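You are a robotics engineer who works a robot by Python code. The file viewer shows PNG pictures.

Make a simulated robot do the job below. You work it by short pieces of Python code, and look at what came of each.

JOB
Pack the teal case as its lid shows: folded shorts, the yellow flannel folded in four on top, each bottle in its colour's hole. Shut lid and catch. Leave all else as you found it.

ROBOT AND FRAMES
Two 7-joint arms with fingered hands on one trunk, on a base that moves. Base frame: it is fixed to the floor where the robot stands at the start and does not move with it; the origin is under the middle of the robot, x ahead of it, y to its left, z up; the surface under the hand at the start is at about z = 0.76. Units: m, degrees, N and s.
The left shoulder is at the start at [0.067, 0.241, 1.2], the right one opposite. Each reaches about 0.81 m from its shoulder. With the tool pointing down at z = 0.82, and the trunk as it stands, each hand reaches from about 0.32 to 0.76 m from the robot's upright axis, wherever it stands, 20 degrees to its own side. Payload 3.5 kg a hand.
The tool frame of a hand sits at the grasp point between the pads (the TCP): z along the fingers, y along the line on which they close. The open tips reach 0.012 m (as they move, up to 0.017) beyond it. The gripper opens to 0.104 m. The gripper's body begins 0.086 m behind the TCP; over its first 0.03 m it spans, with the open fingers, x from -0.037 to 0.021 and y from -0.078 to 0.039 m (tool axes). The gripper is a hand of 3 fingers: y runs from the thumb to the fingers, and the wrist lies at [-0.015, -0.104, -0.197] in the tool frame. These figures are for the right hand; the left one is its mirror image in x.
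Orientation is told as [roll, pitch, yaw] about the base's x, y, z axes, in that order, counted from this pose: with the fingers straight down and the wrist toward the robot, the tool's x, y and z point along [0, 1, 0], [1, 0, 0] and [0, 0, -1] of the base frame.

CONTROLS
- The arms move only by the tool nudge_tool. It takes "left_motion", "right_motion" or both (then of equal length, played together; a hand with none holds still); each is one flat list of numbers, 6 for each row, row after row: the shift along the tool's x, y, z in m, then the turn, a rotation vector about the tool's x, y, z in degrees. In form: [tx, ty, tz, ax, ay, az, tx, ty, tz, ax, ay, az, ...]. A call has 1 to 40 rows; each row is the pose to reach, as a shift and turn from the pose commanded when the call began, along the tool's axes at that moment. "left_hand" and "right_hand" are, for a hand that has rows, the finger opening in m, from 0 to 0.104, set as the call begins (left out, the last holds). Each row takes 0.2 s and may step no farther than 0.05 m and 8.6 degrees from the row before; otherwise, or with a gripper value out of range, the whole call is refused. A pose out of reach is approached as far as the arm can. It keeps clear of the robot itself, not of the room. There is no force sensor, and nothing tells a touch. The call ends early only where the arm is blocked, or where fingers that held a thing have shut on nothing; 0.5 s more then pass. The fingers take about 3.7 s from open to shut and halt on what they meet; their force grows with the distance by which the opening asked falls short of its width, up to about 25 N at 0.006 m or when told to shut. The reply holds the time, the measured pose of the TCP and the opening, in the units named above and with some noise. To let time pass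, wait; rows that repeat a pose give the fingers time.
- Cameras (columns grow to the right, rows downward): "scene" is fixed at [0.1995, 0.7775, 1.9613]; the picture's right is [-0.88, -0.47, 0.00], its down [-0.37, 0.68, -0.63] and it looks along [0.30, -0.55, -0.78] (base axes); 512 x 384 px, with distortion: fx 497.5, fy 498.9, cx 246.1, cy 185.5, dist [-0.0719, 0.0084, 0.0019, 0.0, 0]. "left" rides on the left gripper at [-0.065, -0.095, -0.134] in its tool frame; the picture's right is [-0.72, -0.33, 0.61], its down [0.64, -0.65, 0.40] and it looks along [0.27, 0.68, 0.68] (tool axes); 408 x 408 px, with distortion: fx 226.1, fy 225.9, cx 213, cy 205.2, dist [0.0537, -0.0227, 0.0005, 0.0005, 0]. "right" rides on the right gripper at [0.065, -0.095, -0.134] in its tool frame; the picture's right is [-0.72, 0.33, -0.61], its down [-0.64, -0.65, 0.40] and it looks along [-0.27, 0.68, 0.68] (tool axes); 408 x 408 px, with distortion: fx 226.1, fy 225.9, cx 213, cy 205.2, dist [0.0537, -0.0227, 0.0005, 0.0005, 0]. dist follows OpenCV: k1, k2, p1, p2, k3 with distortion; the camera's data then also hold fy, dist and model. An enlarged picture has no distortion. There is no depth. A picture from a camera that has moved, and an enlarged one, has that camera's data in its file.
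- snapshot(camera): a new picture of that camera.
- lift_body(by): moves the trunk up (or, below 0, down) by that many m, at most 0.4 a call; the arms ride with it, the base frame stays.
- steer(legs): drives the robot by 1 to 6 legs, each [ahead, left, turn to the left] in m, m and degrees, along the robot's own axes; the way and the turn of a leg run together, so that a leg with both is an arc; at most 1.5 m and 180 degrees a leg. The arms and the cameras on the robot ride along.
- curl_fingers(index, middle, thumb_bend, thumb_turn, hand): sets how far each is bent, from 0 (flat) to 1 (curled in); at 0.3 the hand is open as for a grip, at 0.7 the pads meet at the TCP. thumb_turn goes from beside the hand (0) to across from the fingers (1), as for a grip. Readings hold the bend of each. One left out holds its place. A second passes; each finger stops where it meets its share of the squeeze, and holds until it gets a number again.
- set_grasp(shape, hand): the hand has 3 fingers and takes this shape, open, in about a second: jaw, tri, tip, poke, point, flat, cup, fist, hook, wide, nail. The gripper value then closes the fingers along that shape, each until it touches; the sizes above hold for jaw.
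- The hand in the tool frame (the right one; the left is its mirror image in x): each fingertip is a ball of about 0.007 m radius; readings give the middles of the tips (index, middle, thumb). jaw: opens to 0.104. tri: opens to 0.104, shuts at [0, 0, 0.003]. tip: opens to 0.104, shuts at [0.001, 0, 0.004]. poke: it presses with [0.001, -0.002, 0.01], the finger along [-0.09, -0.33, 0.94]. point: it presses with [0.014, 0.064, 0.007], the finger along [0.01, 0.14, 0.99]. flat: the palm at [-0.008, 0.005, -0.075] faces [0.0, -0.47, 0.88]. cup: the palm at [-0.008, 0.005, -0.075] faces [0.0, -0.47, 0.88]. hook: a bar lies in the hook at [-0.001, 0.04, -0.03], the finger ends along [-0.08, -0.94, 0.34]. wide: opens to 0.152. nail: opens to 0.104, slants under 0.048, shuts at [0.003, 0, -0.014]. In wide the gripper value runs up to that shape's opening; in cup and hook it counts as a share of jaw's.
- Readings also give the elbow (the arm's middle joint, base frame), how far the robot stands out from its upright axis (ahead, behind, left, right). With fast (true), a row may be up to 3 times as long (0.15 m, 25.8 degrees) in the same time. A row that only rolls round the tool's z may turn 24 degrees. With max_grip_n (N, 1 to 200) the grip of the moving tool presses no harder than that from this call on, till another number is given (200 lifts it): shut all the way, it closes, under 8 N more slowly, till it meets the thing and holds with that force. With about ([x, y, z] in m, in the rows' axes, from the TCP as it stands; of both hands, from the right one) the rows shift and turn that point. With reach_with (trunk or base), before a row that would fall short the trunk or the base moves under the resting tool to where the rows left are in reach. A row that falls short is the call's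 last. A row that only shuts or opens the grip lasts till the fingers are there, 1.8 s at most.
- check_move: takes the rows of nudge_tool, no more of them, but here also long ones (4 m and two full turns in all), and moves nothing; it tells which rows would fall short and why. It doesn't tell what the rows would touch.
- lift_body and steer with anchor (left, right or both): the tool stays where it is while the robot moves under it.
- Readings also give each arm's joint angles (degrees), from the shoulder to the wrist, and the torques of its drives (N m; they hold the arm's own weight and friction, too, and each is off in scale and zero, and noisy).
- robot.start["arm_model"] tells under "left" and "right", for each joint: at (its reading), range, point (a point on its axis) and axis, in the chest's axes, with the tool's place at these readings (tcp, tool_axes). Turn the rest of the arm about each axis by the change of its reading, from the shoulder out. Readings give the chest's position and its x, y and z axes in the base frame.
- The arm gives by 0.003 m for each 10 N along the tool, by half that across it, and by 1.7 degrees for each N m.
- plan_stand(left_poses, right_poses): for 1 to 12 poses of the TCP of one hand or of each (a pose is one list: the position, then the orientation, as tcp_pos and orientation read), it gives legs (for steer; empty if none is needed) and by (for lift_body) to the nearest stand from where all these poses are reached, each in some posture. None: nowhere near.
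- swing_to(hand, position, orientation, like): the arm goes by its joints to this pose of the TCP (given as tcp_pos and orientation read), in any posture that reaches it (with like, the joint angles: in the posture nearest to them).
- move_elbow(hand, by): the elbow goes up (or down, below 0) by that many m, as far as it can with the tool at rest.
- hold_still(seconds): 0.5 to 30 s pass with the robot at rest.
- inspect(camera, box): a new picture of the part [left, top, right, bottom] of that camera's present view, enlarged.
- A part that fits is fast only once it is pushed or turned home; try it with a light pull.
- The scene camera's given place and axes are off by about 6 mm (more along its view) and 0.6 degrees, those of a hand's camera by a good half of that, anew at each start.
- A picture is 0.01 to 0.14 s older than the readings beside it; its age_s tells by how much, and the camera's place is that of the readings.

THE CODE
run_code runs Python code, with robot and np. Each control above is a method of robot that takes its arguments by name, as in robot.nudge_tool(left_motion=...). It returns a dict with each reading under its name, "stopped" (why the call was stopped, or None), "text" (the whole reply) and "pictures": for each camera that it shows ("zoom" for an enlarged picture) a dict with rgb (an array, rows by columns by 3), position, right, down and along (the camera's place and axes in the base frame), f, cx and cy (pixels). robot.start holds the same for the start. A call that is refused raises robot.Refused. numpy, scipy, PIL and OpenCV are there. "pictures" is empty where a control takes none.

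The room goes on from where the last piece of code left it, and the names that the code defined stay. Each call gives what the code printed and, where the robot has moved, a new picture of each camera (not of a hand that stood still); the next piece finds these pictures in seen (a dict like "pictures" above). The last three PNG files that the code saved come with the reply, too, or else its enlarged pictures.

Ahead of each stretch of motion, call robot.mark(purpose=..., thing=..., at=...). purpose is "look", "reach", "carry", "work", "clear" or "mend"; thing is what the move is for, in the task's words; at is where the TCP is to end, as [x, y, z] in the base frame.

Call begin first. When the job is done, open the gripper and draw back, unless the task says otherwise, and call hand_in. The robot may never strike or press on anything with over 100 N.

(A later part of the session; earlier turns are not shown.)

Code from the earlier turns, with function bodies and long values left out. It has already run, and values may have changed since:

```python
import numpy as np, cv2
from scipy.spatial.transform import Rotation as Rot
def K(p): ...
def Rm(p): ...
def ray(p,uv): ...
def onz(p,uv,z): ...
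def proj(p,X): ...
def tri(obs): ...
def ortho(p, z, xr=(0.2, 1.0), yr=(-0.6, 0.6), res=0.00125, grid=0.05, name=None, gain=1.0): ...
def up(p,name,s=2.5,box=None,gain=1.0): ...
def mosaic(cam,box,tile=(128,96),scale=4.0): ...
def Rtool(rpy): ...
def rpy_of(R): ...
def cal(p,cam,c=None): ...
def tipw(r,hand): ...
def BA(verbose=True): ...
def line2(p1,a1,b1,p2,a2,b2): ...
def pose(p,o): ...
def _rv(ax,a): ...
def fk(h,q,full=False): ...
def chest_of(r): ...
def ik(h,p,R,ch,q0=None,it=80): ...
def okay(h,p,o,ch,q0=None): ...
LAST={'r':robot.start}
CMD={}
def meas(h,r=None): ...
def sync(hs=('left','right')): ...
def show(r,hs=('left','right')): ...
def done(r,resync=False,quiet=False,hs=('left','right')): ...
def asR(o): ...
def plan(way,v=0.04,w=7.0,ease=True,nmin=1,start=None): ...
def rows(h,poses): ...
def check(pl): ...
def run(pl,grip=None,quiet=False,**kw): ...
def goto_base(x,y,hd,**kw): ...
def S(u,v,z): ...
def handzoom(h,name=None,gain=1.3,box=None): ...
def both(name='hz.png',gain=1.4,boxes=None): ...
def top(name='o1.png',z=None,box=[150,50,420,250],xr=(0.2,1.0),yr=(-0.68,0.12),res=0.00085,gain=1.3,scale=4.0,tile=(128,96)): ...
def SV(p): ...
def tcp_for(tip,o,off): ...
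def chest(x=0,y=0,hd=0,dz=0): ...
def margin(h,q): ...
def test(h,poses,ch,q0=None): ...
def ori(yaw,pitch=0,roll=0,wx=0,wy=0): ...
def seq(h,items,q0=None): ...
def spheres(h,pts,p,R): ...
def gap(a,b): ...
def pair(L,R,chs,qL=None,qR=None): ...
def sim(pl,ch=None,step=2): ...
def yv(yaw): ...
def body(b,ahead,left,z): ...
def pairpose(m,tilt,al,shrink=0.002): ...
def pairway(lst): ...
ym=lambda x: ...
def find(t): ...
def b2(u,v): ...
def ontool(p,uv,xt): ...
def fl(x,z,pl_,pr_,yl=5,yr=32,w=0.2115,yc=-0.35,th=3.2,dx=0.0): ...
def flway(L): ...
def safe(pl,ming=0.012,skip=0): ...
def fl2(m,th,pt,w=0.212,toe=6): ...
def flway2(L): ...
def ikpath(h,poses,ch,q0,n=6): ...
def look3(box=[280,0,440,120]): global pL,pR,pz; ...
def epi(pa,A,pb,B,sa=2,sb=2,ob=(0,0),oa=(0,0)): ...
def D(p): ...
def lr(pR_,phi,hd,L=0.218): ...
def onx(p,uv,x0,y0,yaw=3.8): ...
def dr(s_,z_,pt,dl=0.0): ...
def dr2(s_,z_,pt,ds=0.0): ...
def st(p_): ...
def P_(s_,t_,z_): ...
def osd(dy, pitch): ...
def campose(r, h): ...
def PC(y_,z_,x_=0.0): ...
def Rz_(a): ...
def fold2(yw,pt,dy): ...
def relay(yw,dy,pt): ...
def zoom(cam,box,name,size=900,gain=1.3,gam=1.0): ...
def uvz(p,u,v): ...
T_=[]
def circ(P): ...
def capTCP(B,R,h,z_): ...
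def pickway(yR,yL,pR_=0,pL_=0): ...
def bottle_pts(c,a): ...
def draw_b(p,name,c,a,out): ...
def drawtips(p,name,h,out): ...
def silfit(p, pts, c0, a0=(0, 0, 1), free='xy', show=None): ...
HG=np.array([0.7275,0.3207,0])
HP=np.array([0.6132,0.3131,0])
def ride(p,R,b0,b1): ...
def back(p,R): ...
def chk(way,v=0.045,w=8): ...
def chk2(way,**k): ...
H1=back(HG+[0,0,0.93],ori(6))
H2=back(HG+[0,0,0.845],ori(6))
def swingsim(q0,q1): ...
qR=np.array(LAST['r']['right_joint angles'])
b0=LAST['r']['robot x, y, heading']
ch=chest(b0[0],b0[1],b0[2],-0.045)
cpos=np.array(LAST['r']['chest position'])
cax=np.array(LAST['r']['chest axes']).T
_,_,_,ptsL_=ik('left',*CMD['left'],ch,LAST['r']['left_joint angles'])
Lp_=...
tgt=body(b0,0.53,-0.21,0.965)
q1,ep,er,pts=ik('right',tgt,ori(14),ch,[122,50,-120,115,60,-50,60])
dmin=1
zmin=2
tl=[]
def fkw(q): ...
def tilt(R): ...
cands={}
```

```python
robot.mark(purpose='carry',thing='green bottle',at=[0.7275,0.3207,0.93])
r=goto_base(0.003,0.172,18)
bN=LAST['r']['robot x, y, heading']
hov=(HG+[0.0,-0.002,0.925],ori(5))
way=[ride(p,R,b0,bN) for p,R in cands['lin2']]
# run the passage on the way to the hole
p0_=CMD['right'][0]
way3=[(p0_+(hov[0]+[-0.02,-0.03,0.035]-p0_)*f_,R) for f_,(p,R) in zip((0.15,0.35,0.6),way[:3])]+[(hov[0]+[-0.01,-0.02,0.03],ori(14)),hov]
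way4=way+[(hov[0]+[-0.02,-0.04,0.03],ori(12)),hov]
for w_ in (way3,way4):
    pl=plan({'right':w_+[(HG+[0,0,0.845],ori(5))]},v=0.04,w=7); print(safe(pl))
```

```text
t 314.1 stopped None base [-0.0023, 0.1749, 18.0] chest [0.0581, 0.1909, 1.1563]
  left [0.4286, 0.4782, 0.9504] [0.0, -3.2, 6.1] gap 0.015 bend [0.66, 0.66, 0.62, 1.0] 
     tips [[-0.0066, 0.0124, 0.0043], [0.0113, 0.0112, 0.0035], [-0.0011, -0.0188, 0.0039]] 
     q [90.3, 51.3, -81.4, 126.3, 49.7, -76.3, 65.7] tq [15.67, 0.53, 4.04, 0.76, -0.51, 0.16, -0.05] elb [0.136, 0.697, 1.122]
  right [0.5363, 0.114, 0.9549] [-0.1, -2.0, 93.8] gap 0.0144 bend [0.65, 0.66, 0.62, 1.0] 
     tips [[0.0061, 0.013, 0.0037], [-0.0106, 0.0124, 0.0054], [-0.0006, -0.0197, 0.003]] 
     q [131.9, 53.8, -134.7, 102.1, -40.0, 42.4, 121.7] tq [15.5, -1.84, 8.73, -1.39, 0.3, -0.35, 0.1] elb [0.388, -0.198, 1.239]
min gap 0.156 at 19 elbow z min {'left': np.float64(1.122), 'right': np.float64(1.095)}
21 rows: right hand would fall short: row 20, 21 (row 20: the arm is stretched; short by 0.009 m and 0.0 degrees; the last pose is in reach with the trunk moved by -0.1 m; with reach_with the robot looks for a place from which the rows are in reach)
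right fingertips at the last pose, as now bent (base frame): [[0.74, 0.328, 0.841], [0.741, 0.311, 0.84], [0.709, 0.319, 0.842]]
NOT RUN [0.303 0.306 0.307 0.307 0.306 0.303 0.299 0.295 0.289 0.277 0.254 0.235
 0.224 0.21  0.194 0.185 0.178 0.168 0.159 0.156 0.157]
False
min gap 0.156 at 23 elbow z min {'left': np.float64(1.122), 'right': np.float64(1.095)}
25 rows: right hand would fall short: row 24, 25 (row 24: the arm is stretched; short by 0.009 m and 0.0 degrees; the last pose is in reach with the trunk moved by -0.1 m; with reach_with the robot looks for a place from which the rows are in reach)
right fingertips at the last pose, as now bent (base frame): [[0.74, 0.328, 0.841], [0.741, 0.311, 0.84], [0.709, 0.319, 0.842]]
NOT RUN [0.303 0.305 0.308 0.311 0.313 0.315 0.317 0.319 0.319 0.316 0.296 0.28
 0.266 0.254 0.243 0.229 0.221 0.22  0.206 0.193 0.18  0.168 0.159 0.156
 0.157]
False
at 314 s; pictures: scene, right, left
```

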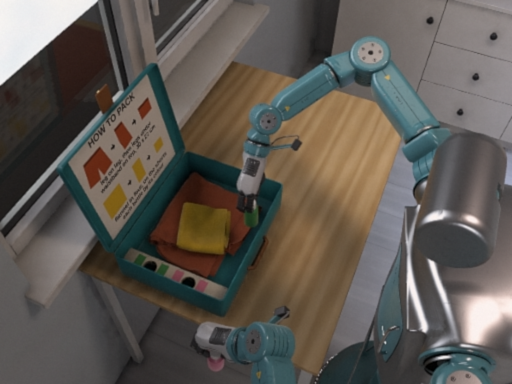

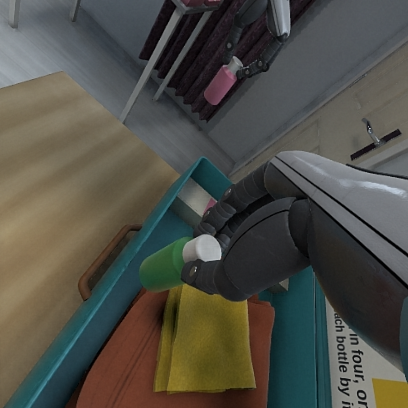

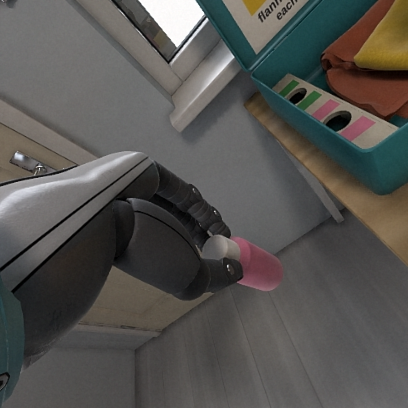

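```python
hov=(HG+[0.0,-0.003,0.952],ori(7))
way3=[(p0_+(hov[0]+[-0.02,-0.03,0.01]-p0_)*f_,R) for f_,(p,R) in zip((0.15,0.35,0.6),way[:3])]+[(hov[0]+[-0.012,-0.02,0.006],ori(16)),hov]
pl=plan({'right':way3},v=0.04,w=7)
if safe(pl):
    r=run(pl)
    if not r['stopped'] and np.linalg.norm(np.array(r['right_tcp_pos'])-hov[0])<0.004:
        r=robot.lift_body(by=-0.04); done(r,resync=True)
    zR=zoom('right',[95,185,255,345],'b.png',1000,1.5,0.85)
    zS=zoom('scene',[120,225,200,285],'a.png',1000,1.6)
```

```text
min gap 0.174 at 18 elbow z min {'left': np.float64(1.122), 'right': np.float64(1.152)}
19 rows: every row is in reach
right fingertips at the last pose, as now bent (base frame): [[0.74, 0.325, 0.948], [0.741, 0.308, 0.947], [0.709, 0.316, 0.949]]
t 318.5 stopped None base [-0.002, 0.1751, 18.0] chest [0.0588, 0.1914, 1.1564]
  right [0.7275, 0.3188, 0.9515] [-0.1, -0.1, 7.0] gap 0.0144 bend [0.65, 0.66, 0.62, 1.0] 
     tips [[0.0061, 0.013, 0.0037], [-0.0111, 0.0119, 0.0037], [0.0008, -0.0184, 0.0025]] 
     q [108.4, -4.2, -125.2, 31.5, 96.3, -53.8, 52.5] tq [23.87, 1.27, 3.28, -3.02, -0.57, 0.4, 0.07] elb [0.421, 0.103, 1.181]
   err right [ 0.   1.1 -0.5]
t 319.6 stopped None base [-0.002, 0.1751, 18.0] chest [0.0718, 0.1958, 1.1161]
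  left [0.4284, 0.4788, 0.9118] [-0.1, -3.3, 6.1] gap 0.015 bend [0.66, 0.66, 0.62, 1.0] 
     tips [[-0.0066, 0.0124, 0.0043], [0.0113, 0.0112, 0.0035], [-0.0011, -0.0188, 0.0039]] 
     q [66.6, 44.7, -50.9, 129.7, 42.9, -92.2, 53.6] tq [14.11, 2.34, 3.44, 1.74, -0.5, 0.31, -0.03] elb [0.146, 0.678, 0.993]
  right [0.7276, 0.3181, 0.9129] [-0.2, 0.0, 7.0] gap 0.0144 bend [0.65, 0.66, 0.62, 1.0] 
     tips [[0.0061, 0.013, 0.0037], [-0.0111, 0.0119, 0.0037], [0.0008, -0.0184, 0.0025]] 
     q [94.0, 2.2, -67.8, 42.9, 40.3, -73.9, 50.0] tq [22.84, 0.85, 5.03, 1.22, -0.55, 0.29, 0.04] elb [0.446, 0.079, 1.08]
at 320 s; pictures: scene, right, left, b.png, a.png
```

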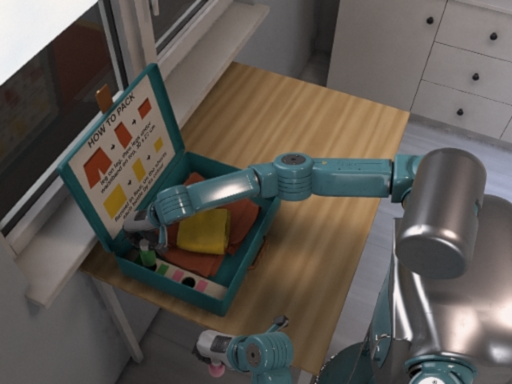

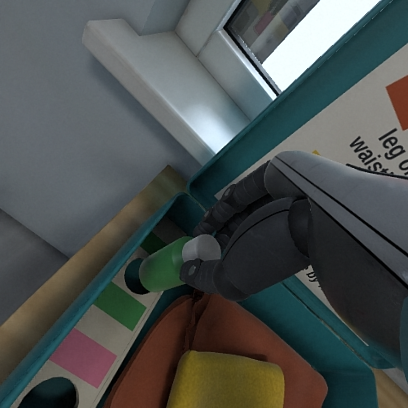

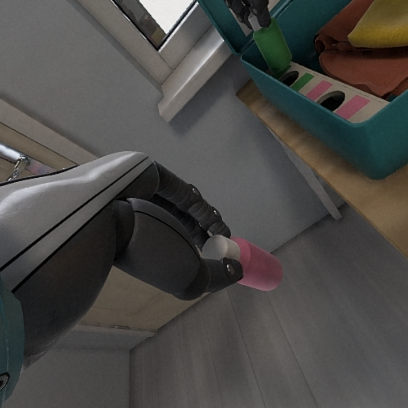

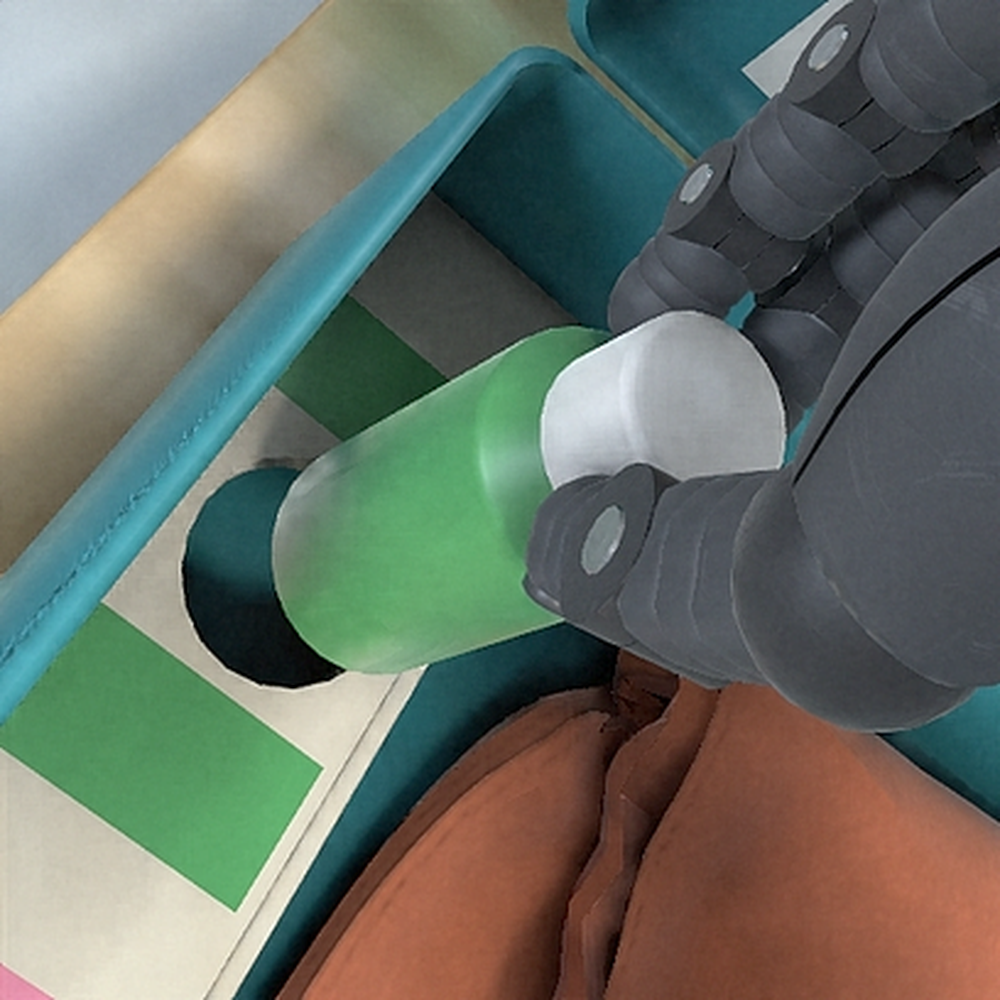

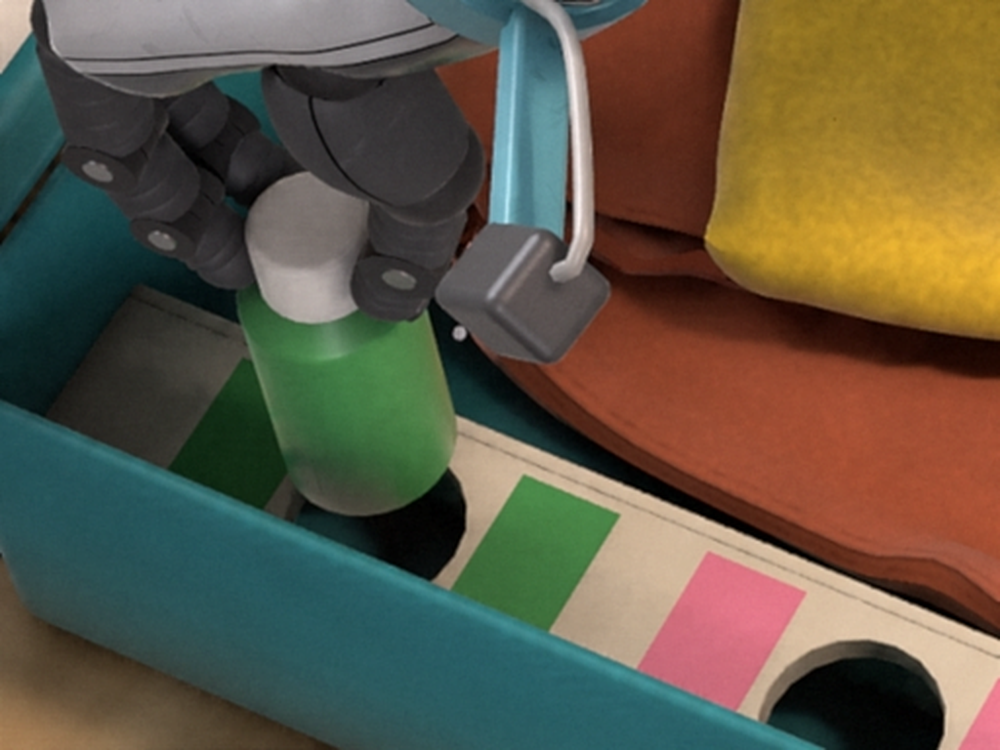

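```python
ptsR=[(695,311,'c'),(750,335,'c'),(786,410,'c'),(783,455,'c'),(620,334,'c'),(560,370,'c'),(542,425,'c'),(550,480,'c'),(570,326,'b'),(500,350,'b'),(400,406,'b'),(320,455,'b'),(282,500,'b'),(272,560,'b'),(295,632,'b'),(350,670,'b'),(400,671,'b'),(480,648,'b'),(555,624,'b')]
zb=0.9129-0.0785
(c1,a1),rs=silfit(zR,ptsR,[0.726,0.316,zb],free='xyt'); print('R',c1,a1,rs)
(c1z,a1z),rs=silfit(zR,ptsR,[0.726,0.316,zb],free='xyzt'); print('Rz',c1z,a1z,rs)
ptsS=[(300,173,'c'),(258,200,'c'),(246,235,'c'),(262,295,'c'),(315,322,'c'),(238,300,'b'),(260,385,'b'),(288,475,'b'),(320,507,'b'),(365,515,'b'),(420,498,'b'),(452,460,'b'),(455,420,'b'),(440,355,'b')]
(c2,a2),rs=silfit(zS,ptsS,[0.726,0.316,zb],free='xyt'); print('S',c2,a2,rs)
hR=[(182,570),(186,615),(205,652),(235,677),(270,687),(310,686),(340,675),(190,525),(212,490)]
print('hole R',circ([onz(zR,uvz(zR,*q),0.805) for q in hR]))
print('patch R',np.round(onz(zR,uvz(zR,322,769),0.805),4),np.round(onz(zR,uvz(zR,236,912),0.805),4),' ref',np.round(T_[5],4),np.round(T_[4],4))
print('patch S',np.round(onz(zS,uvz(zS,525,475),0.805),4),np.round(onz(zS,uvz(zS,620,514),0.805),4))
```

```text
R [0.7267 0.3181 0.8344] [ 0.0142 -0.0131  0.9998] [-3.5  1.2 -0.4 -2.9  1.4  1.2 -3.2 -1.7 -1.2  2.   3.4  0.9  0.  -2.
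  0.8  0.2 -0.   2.1  2. ]
Rz [0.7267 0.3181 0.8343] [ 0.015  -0.0133  0.9998] [-3.5  1.3 -0.3 -2.7  1.4  1.3 -3.1 -1.6 -1.1  2.1  3.5  1.   0.  -2.
  0.8  0.2  0.   2.1  2.2]
S [0.7255 0.3172 0.8344] [ 0.0001 -0.0101  0.9999] [-0.9 -1.3  0.4  1.8 -2.4 -0.8  0.7  0.6 -0.1 -1.1  0.7  0.8 -0.7  1. ]
hole R (array([0.7279, 0.3215]), np.float64(0.0194), np.float64(0.0004))
patch R [0.7068 0.2969 0.805 ] [0.6834 0.2952 0.805 ]  ref [0.7062 0.2964 0.8046] [0.6823 0.2949 0.8051]
patch S [0.7053 0.2965 0.805 ] [0.6822 0.2949 0.805 ]
at 320 s; pictures: none, as the robot has not moved
```

```python
pRc,RR=CMD['right']; pm=np.array(LAST['r']['right_tcp_pos'])
dR=Rot.from_rotvec(np.cross([0.008,-0.012,1],[0,0,1])).as_matrix()
baseOff=np.array([0.7267,0.3181,0.8344])-pRc
RRn=dR@RR; offn=dR@baseOff
tB=np.array([0.7267+0.0014,0.3181+0.0035,0.809])
pA=tB-offn
pl=plan({'right':[(pA+[0,0,0.010],RRn),(pA,RRn)]},v=0.009,w=5)
pf=check(plan({'right':[(pA,RRn),(pA+[0,0,-0.044],RRn)]}))
r=run(pl)
zR=zoom('right',[110,215,230,335],'b.png',1000,1.7,0.8)
zS=zoom('scene',[130,240,170,280],'a.png',900,1.8)
```

```text
4 rows: every row is in reach
right fingertips at the last pose, as now bent (base frame): [[0.741, 0.33, 0.838], [0.742, 0.313, 0.838], [0.709, 0.321, 0.839]]
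t 321.0 stopped None base [-0.002, 0.1751, 18.0] chest [0.0725, 0.1959, 1.1159]
  right [0.729, 0.3227, 0.8861] [-0.6, -0.1, 7.0] gap 0.0144 bend [0.65, 0.66, 0.62, 1.0] 
     tips [[0.0061, 0.013, 0.0037], [-0.0111, 0.0119, 0.0037], [0.0008, -0.0184, 0.0025]] 
     q [92.0, 0.4, -68.6, 39.6, 38.9, -70.8, 50.3] tq [23.09, 0.22, 4.97, 1.33, -0.71, 0.46, 0.09] elb [0.442, 0.087, 1.069]
   err right [ 0.6  0.2 -1.4]
at 321 s; pictures: scene, right, b.png, a.png
```

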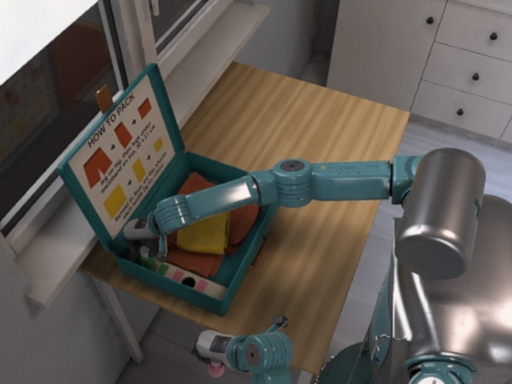

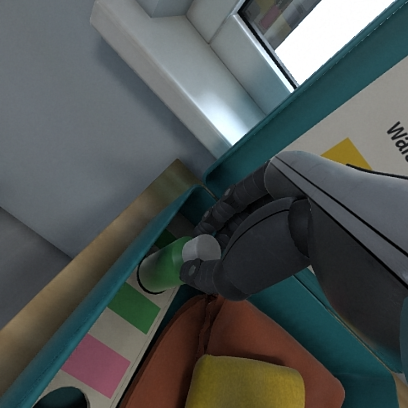

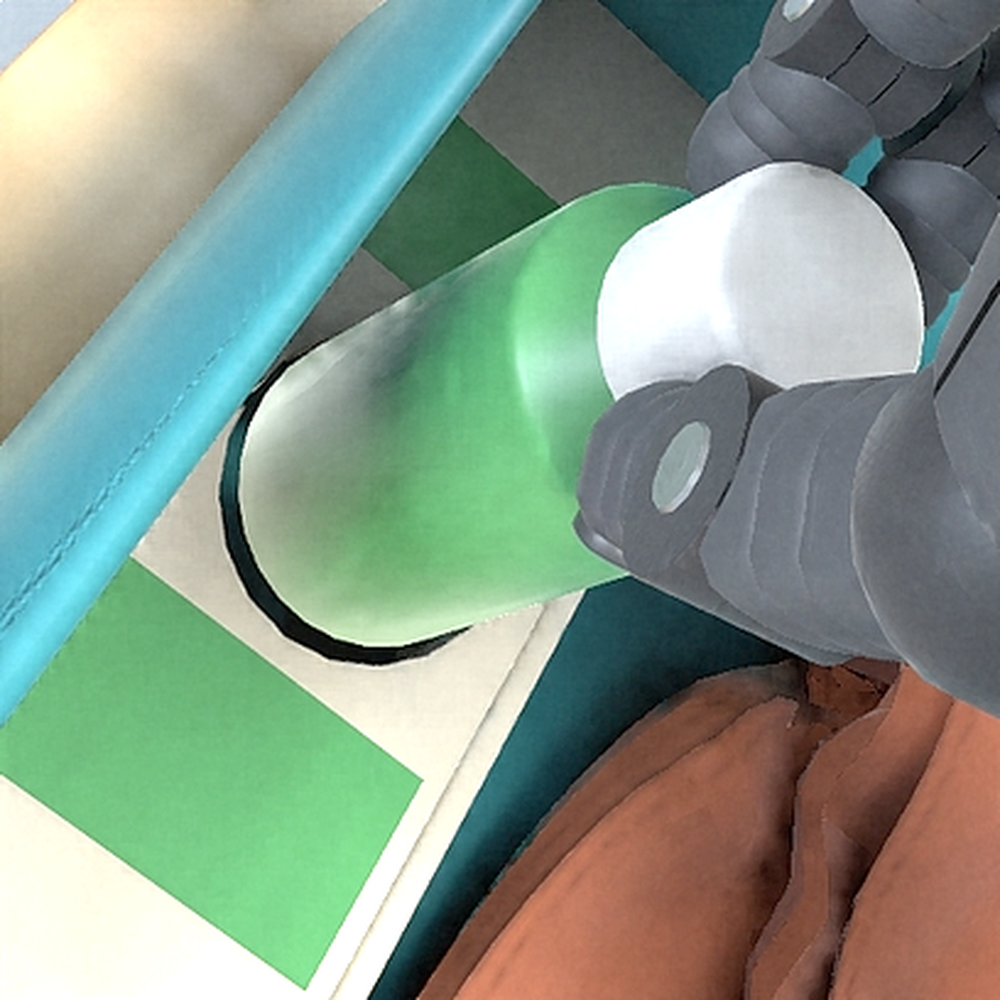

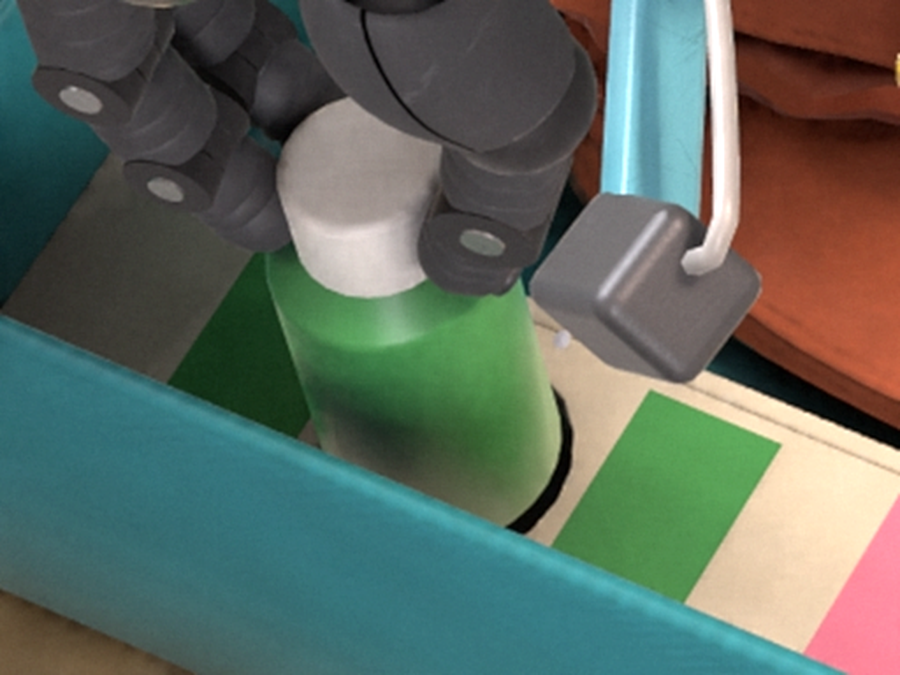

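```python
pB_=np.array([pA[0]-0.0004,pA[1]-0.0002,0.8462])
r=run(plan({'right':[(pB_,RRn)]},v=0.008,w=5))
zR=zoom('right',[110,195,250,335],'b.png',1000,1.7,0.8)
zS=zoom('scene',[130,240,170,280],'a.png',900,1.8)
```

```text
t 322.6 stopped None base [-0.002, 0.1751, 18.0] chest [0.0725, 0.1959, 1.1159]
  right [0.7287, 0.323, 0.845] [-0.6, -0.1, 7.1] gap 0.0148 bend [0.65, 0.66, 0.61, 1.0] 
     tips [[0.0061, 0.013, 0.0037], [-0.0114, 0.0129, 0.0045], [0.0008, -0.0184, 0.0025]] 
     q [88.4, -0.7, -69.3, 36.8, 36.7, -66.2, 51.2] tq [22.9, -0.2, 4.63, 1.17, -0.67, 0.38, 0.1] elb [0.436, 0.092, 1.05]
   err right [ 0.7  0.7 -1.2]
at 323 s; pictures: scene, right, b.png, a.png
```

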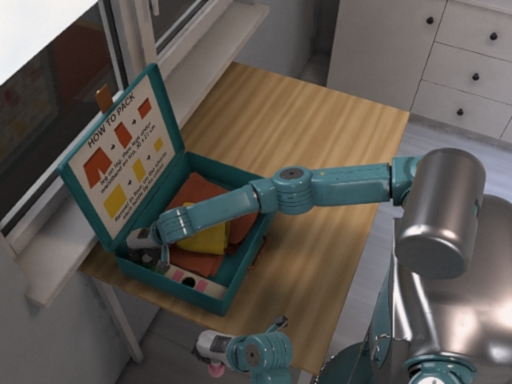

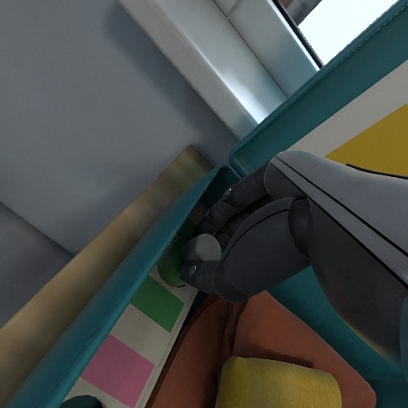

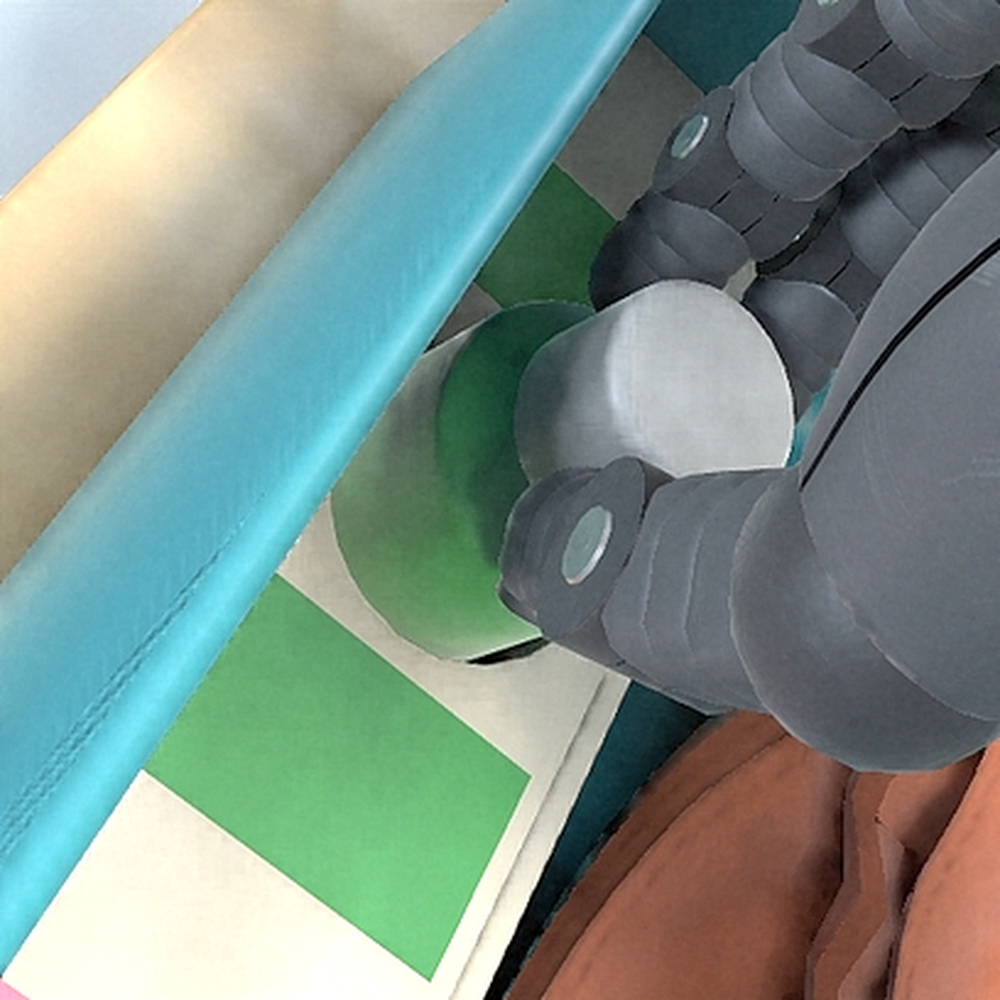

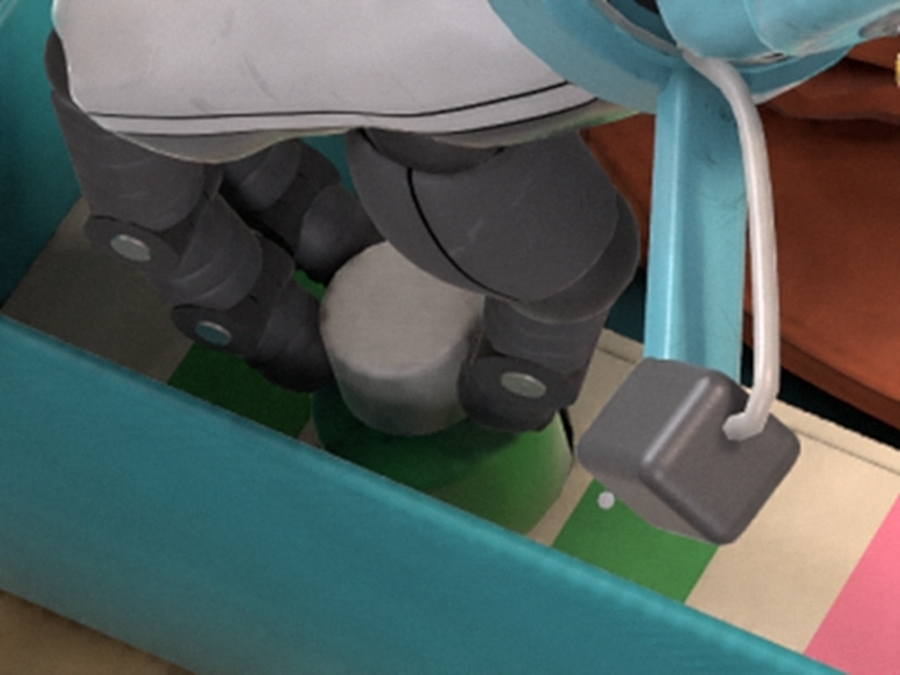

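```python
pRc,RR=CMD['right']; pLc,RL=CMD['left']
firstR=[(pRc+[0,0,dz_],RR) for dz_ in (0,0,0,0.002,0.010,0.025)]
firstL=[(pLc+[0,0,dz_],RL) for dz_ in (0,0,0,0.002,0.008,0.018)]
way={'right':[(pRc+[-0.002,-0.01,0.075],ori(7,-2)),(np.array([0.70,0.17,0.99]),ori(10,-18)),(np.array([0.69,0.07,1.03]),ori(10,-30)),(np.array([0.69,0.04,1.045]),ori(10,-35))],
     'left':[(pLc+[0.005,0.0,0.042],RL),(np.array([0.49,0.42,0.96]),ori(4,-2)),(np.array([0.585,0.335,0.958]),ori(2,0)),(HP+[0.001,-0.003,0.953],ori(2,0))]}
pl2=plan(way,v=0.035,w=6,start={'right':firstR[-1],'left':firstL[-1]})
pl={'right':firstR+pl2['right'],'left':firstL+pl2['left']}
if safe(pl):
    robot.mark(purpose='carry',thing='pink bottle',at=[0.614,0.310,0.953])
    r=run(pl,grip={'right':0.04})
    zL=zoom('left',[180,200,340,360],'b.png',1000,1.4,0.85)
    zS=zoom('scene',[135,235,215,295],'a.png',1000,1.6)
```

```text
min gap 0.124 at 16 elbow z min {'left': np.float64(0.993), 'right': np.float64(1.049)}
19 rows: every row is in reach
left fingertips at the last pose, as now bent (base frame): [[0.628, 0.304, 0.947], [0.626, 0.321, 0.947], [0.596, 0.308, 0.948]]
right fingertips at the last pose, as now bent (base frame): [[0.702, 0.048, 1.047], [0.705, 0.031, 1.046], [0.676, 0.038, 1.03]]
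t 327.8 stopped None base [-0.002, 0.1751, 18.0] chest [0.0721, 0.1956, 1.1166]
  right [0.6903, 0.04, 1.0436] [0.2, -35.1, 10.1] gap 0.0401 bend [0.55, 0.55, 0.55, 1.0] 
     tips [[0.0063, 0.0269, 0.004], [-0.0113, 0.0269, 0.0024], [-0.0006, -0.0278, 0.0031]] 
     q [79.3, 69.1, -56.7, 121.3, 27.1, -65.1, 64.3] tq [12.35, 3.21, 9.32, -0.33, -0.86, 0.42, 0.14] elb [0.368, -0.249, 1.077]
  left [0.6146, 0.3102, 0.9512] [0.2, 0.2, 2.2] gap 0.015 bend [0.66, 0.66, 0.62, 1.0] 
     tips [[-0.0066, 0.0124, 0.0043], [0.0113, 0.0112, 0.0035], [-0.0011, -0.0188, 0.0039]] 
     q [88.8, -1.2, -61.2, 70.6, 39.6, -85.8, 43.8] tq [20.47, -2.3, 2.99, 3.02, -0.42, 0.35, -0.02] elb [0.309, 0.492, 1.057]
   err right [ 0.3  0.  -1.4]
   err left [ 0.4  0.1 -1.8]
at 328 s; pictures: scene, right, left, b.png, a.png
```

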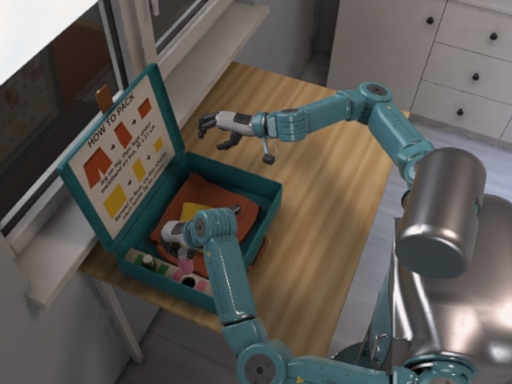

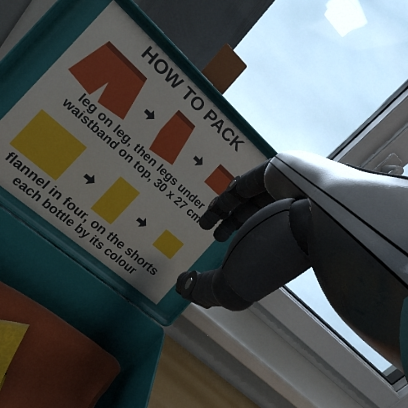

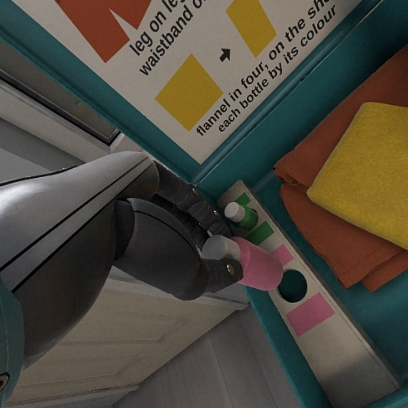

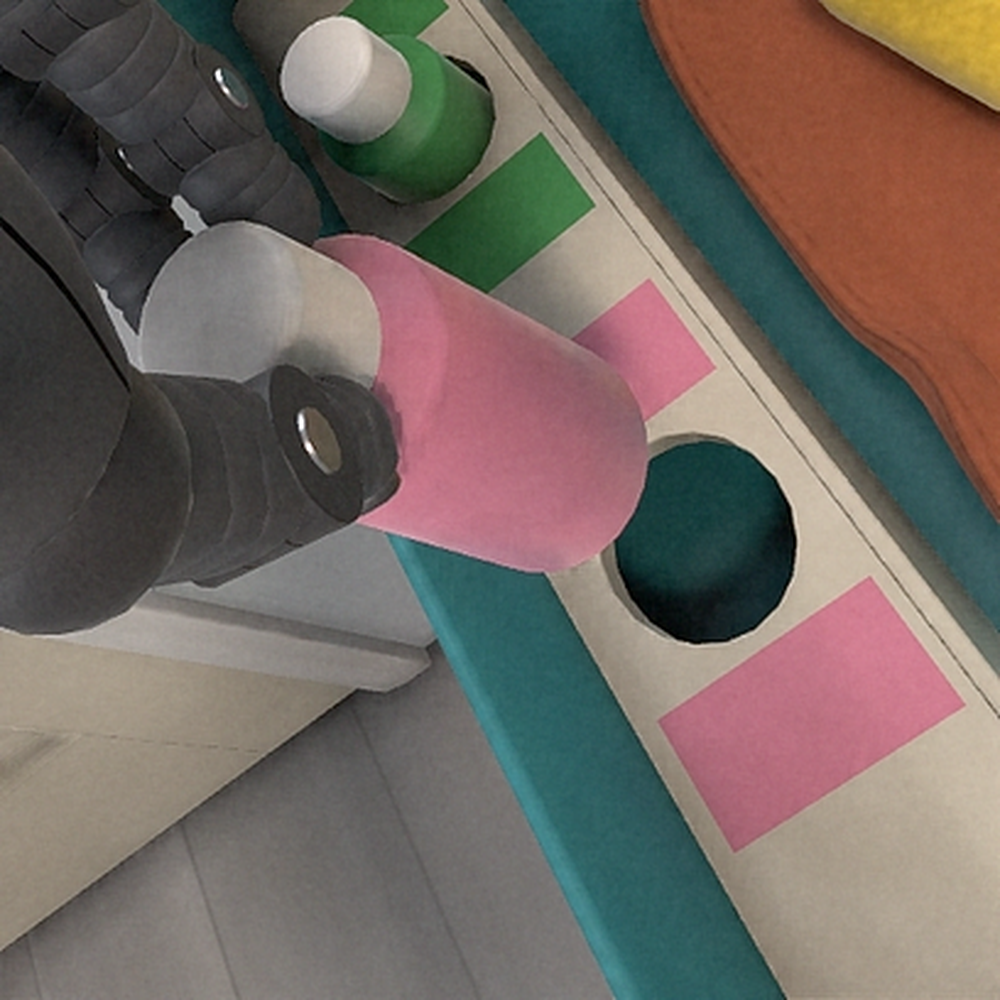

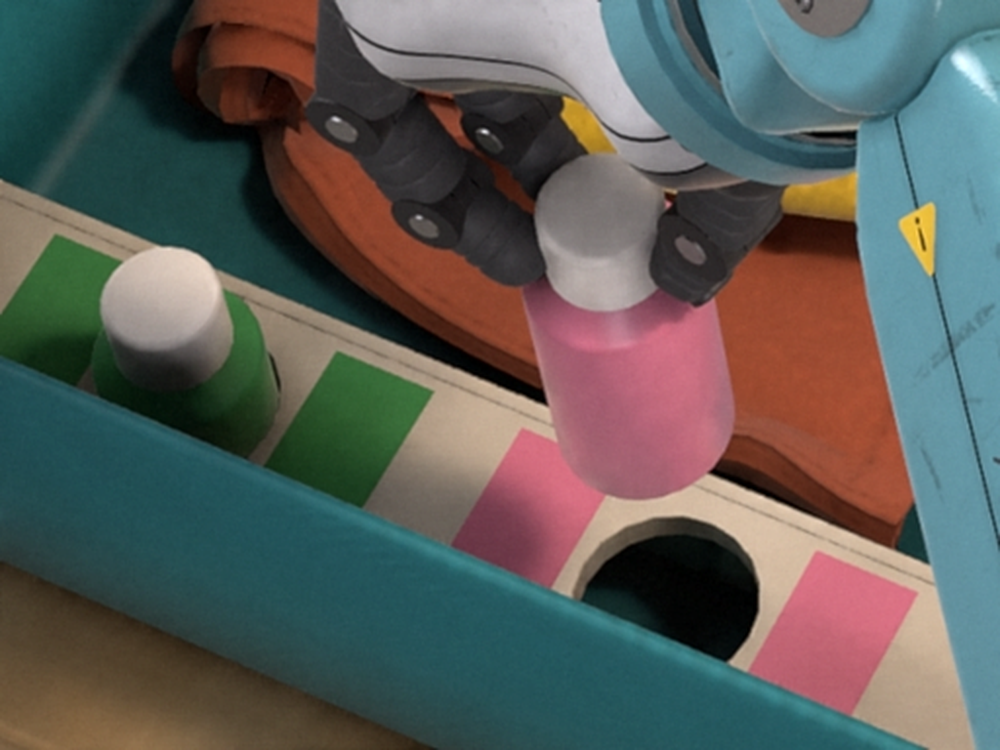

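```python
ptsL=[(235,221,'c'),(180,248,'c'),(145,305,'c'),(140,350,'c'),(310,244,'c'),(365,285,'c'),(381,340,'c'),(350,234,'b'),(410,252,'b'),(490,294,'b'),(575,342,'b'),(625,380,'b'),(647,440,'b'),(635,505,'b'),(595,555,'b'),(548,573,'b'),(480,560,'b'),(390,532,'b')]
zb=0.9512-0.0788
(c1,a1),rs=silfit(zL,ptsL,[0.613,0.313,zb],free='xyzt'); print('L',c1,a1,rs)
ptsS=[(595,154,'c'),(550,180,'c'),(535,215,'c'),(548,280,'c'),(600,311,'c'),(640,300,'c'),(524,295,'b'),(545,390,'b'),(565,455,'b'),(600,488,'b'),(645,498,'b'),(700,478,'b'),(730,440,'b'),(734,400,'b'),(722,330,'b')]
(c2,a2),rs=silfit(zS,ptsS,[0.613,0.313,c1[2]],free='xyt'); print('S',c2,a2,rs)
hL=[(650,442),(695,432),(745,448),(782,487),(797,535),(790,585),(762,623),(720,643),(672,638),(630,608),(607,565)]
print('hole L',circ([onz(zL,uvz(zL,*q),0.805) for q in hL]))
hS=[(572,597),(590,555),(630,526),(680,517),(725,531),(753,565),(760,605),(745,643)]
print('hole S',circ([onz(zS,uvz(zS,*q),0.805) for q in hS]))
print('green cap top',tri([(zL,uvz(zL,325,68)),(zS,uvz(zS,162,297))]))
```

```text
L [0.6144 0.3118 0.8714] [-0.003   0.0125  0.9999] [-1.8 -2.4 -0.6 -0.4  4.6 -1.3 -3.8 -0.7  1.1  2.7  1.5  1.4 -0.1 -2.2
 -0.7  1.8  2.8  1.2]
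S [0.6138 0.3072 0.8714] [-0.0097  0.0328  0.9994] [-2.2 -2.7  0.1  2.2 -1.4 -3.9 -1.6  0.5 -1.3 -0.8  0.9  0.6  0.1 -1.4
 -0.2]
hole L (array([0.6129, 0.3134]), np.float64(0.0192), np.float64(0.0004))
hole S (array([0.6121, 0.3135]), np.float64(0.0195), np.float64(0.0001))
green cap top (array([0.7244, 0.3219, 0.8501]), array([0.0003, 0.0003]))
at 328 s; pictures: none, as the robot has not moved
```

```python
pLc,RL=CMD['left']
dR=Rot.from_rotvec(np.cross([-0.005,0.018,1],[0,0,1])).as_matrix()
baseOff=np.array([0.6142,0.3105,0.8724])-pLc
RLn=dR@RL; offn=dR@baseOff
pA=np.array([0.6127,0.3134,0.8095])-offn
pl=plan({'left':[(pA+[0,0,0.03],RLn),(pA,RLn)]},v=0.014,w=5)
check(plan({'left':[(pA,RLn),(pA+[0,0,-0.044],RLn)]}))
robot.mark(purpose='carry',thing='pink bottle',at=[0.613,0.312,0.846])
r=run(pl)
zL=zoom('left',[190,205,310,325],'b.png',1000,1.5,0.85)
zS=zoom('scene',[168,255,208,295],'a.png',900,1.8)
```

```text
5 rows: every row is in reach
left fingertips at the last pose, as now bent (base frame): [[0.627, 0.306, 0.84], [0.625, 0.323, 0.84], [0.594, 0.31, 0.841]]
t 329.3 stopped None base [-0.002, 0.1751, 18.0] chest [0.0722, 0.1959, 1.1166]
  left [0.6137, 0.3116, 0.8876] [1.0, 0.3, 2.1] gap 0.015 bend [0.66, 0.66, 0.62, 1.0] 
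     tips [[-0.0066, 0.0124, 0.0043], [0.0113, 0.0112, 0.0035], [-0.0011, -0.0188, 0.0039]] 
     q [82.3, -0.3, -64.4, 71.0, 35.0, -80.7, 45.0] tq [20.72, -1.88, 3.21, 3.79, -0.38, 0.33, -0.04] elb [0.3, 0.493, 1.022]
   err left [ 0.6  0.1 -2.5]
at 329 s; pictures: scene, left, b.png, a.png
```

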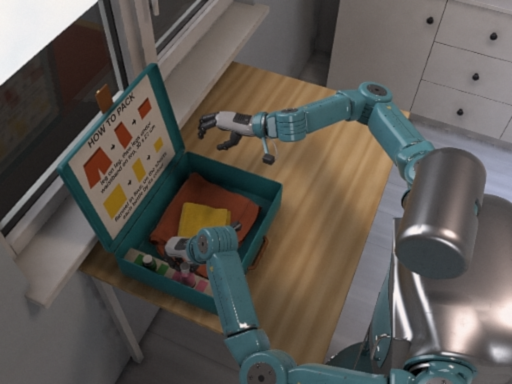

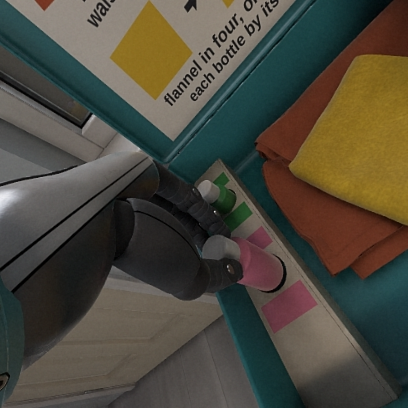

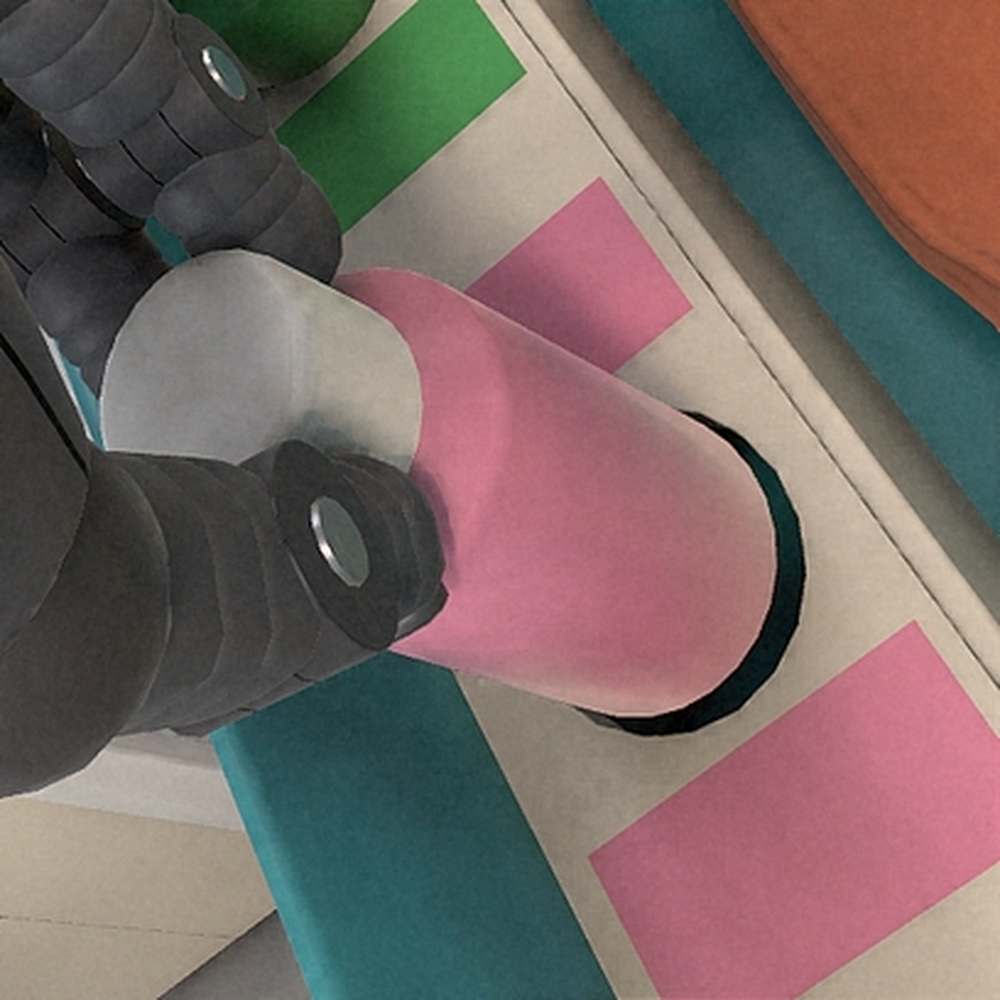

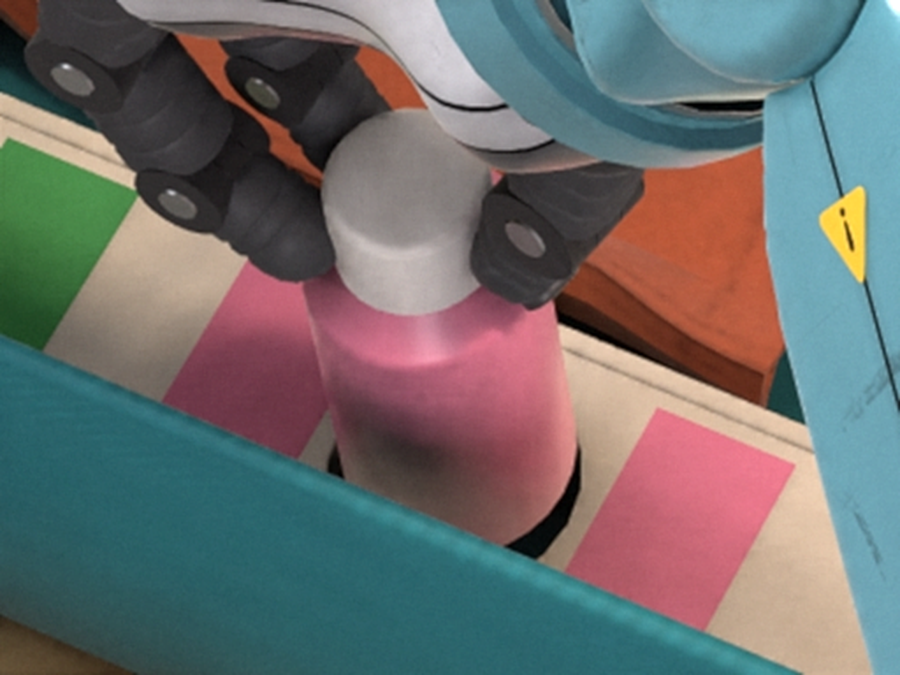

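```python
pB_=np.array([pA[0]-0.0003,pA[1],0.8478])
r=run(plan({'left':[(pB_,RLn)]},v=0.008,w=5))
zL=zoom('left',[180,185,320,325],'b.png',800,1.5,0.85)
zC=zoom('scene',[75,70,135,130],'a.png',1000,1.9,0.9)
zR=zoom('right',[180,20,280,120],'c.png',900,1.9,0.8)
```

```text
t 331.0 stopped None base [-0.002, 0.1751, 18.0] chest [0.0723, 0.1958, 1.1166]
  left [0.6141, 0.3116, 0.8455] [1.0, 0.3, 2.1] gap 0.0148 bend [0.65, 0.66, 0.62, 1.0] 
     tips [[-0.0066, 0.0124, 0.0043], [0.0113, 0.0112, 0.0035], [-0.0012, -0.0176, 0.003]] 
     q [78.3, -0.2, -66.1, 69.3, 32.0, -76.3, 45.5] tq [20.17, -3.81, 3.09, 3.69, -0.4, 0.3, -0.09] elb [0.293, 0.49, 1.001]
   err left [ 1.3  0.1 -2.3]
at 331 s; pictures: scene, left, b.png, a.png, c.png
```

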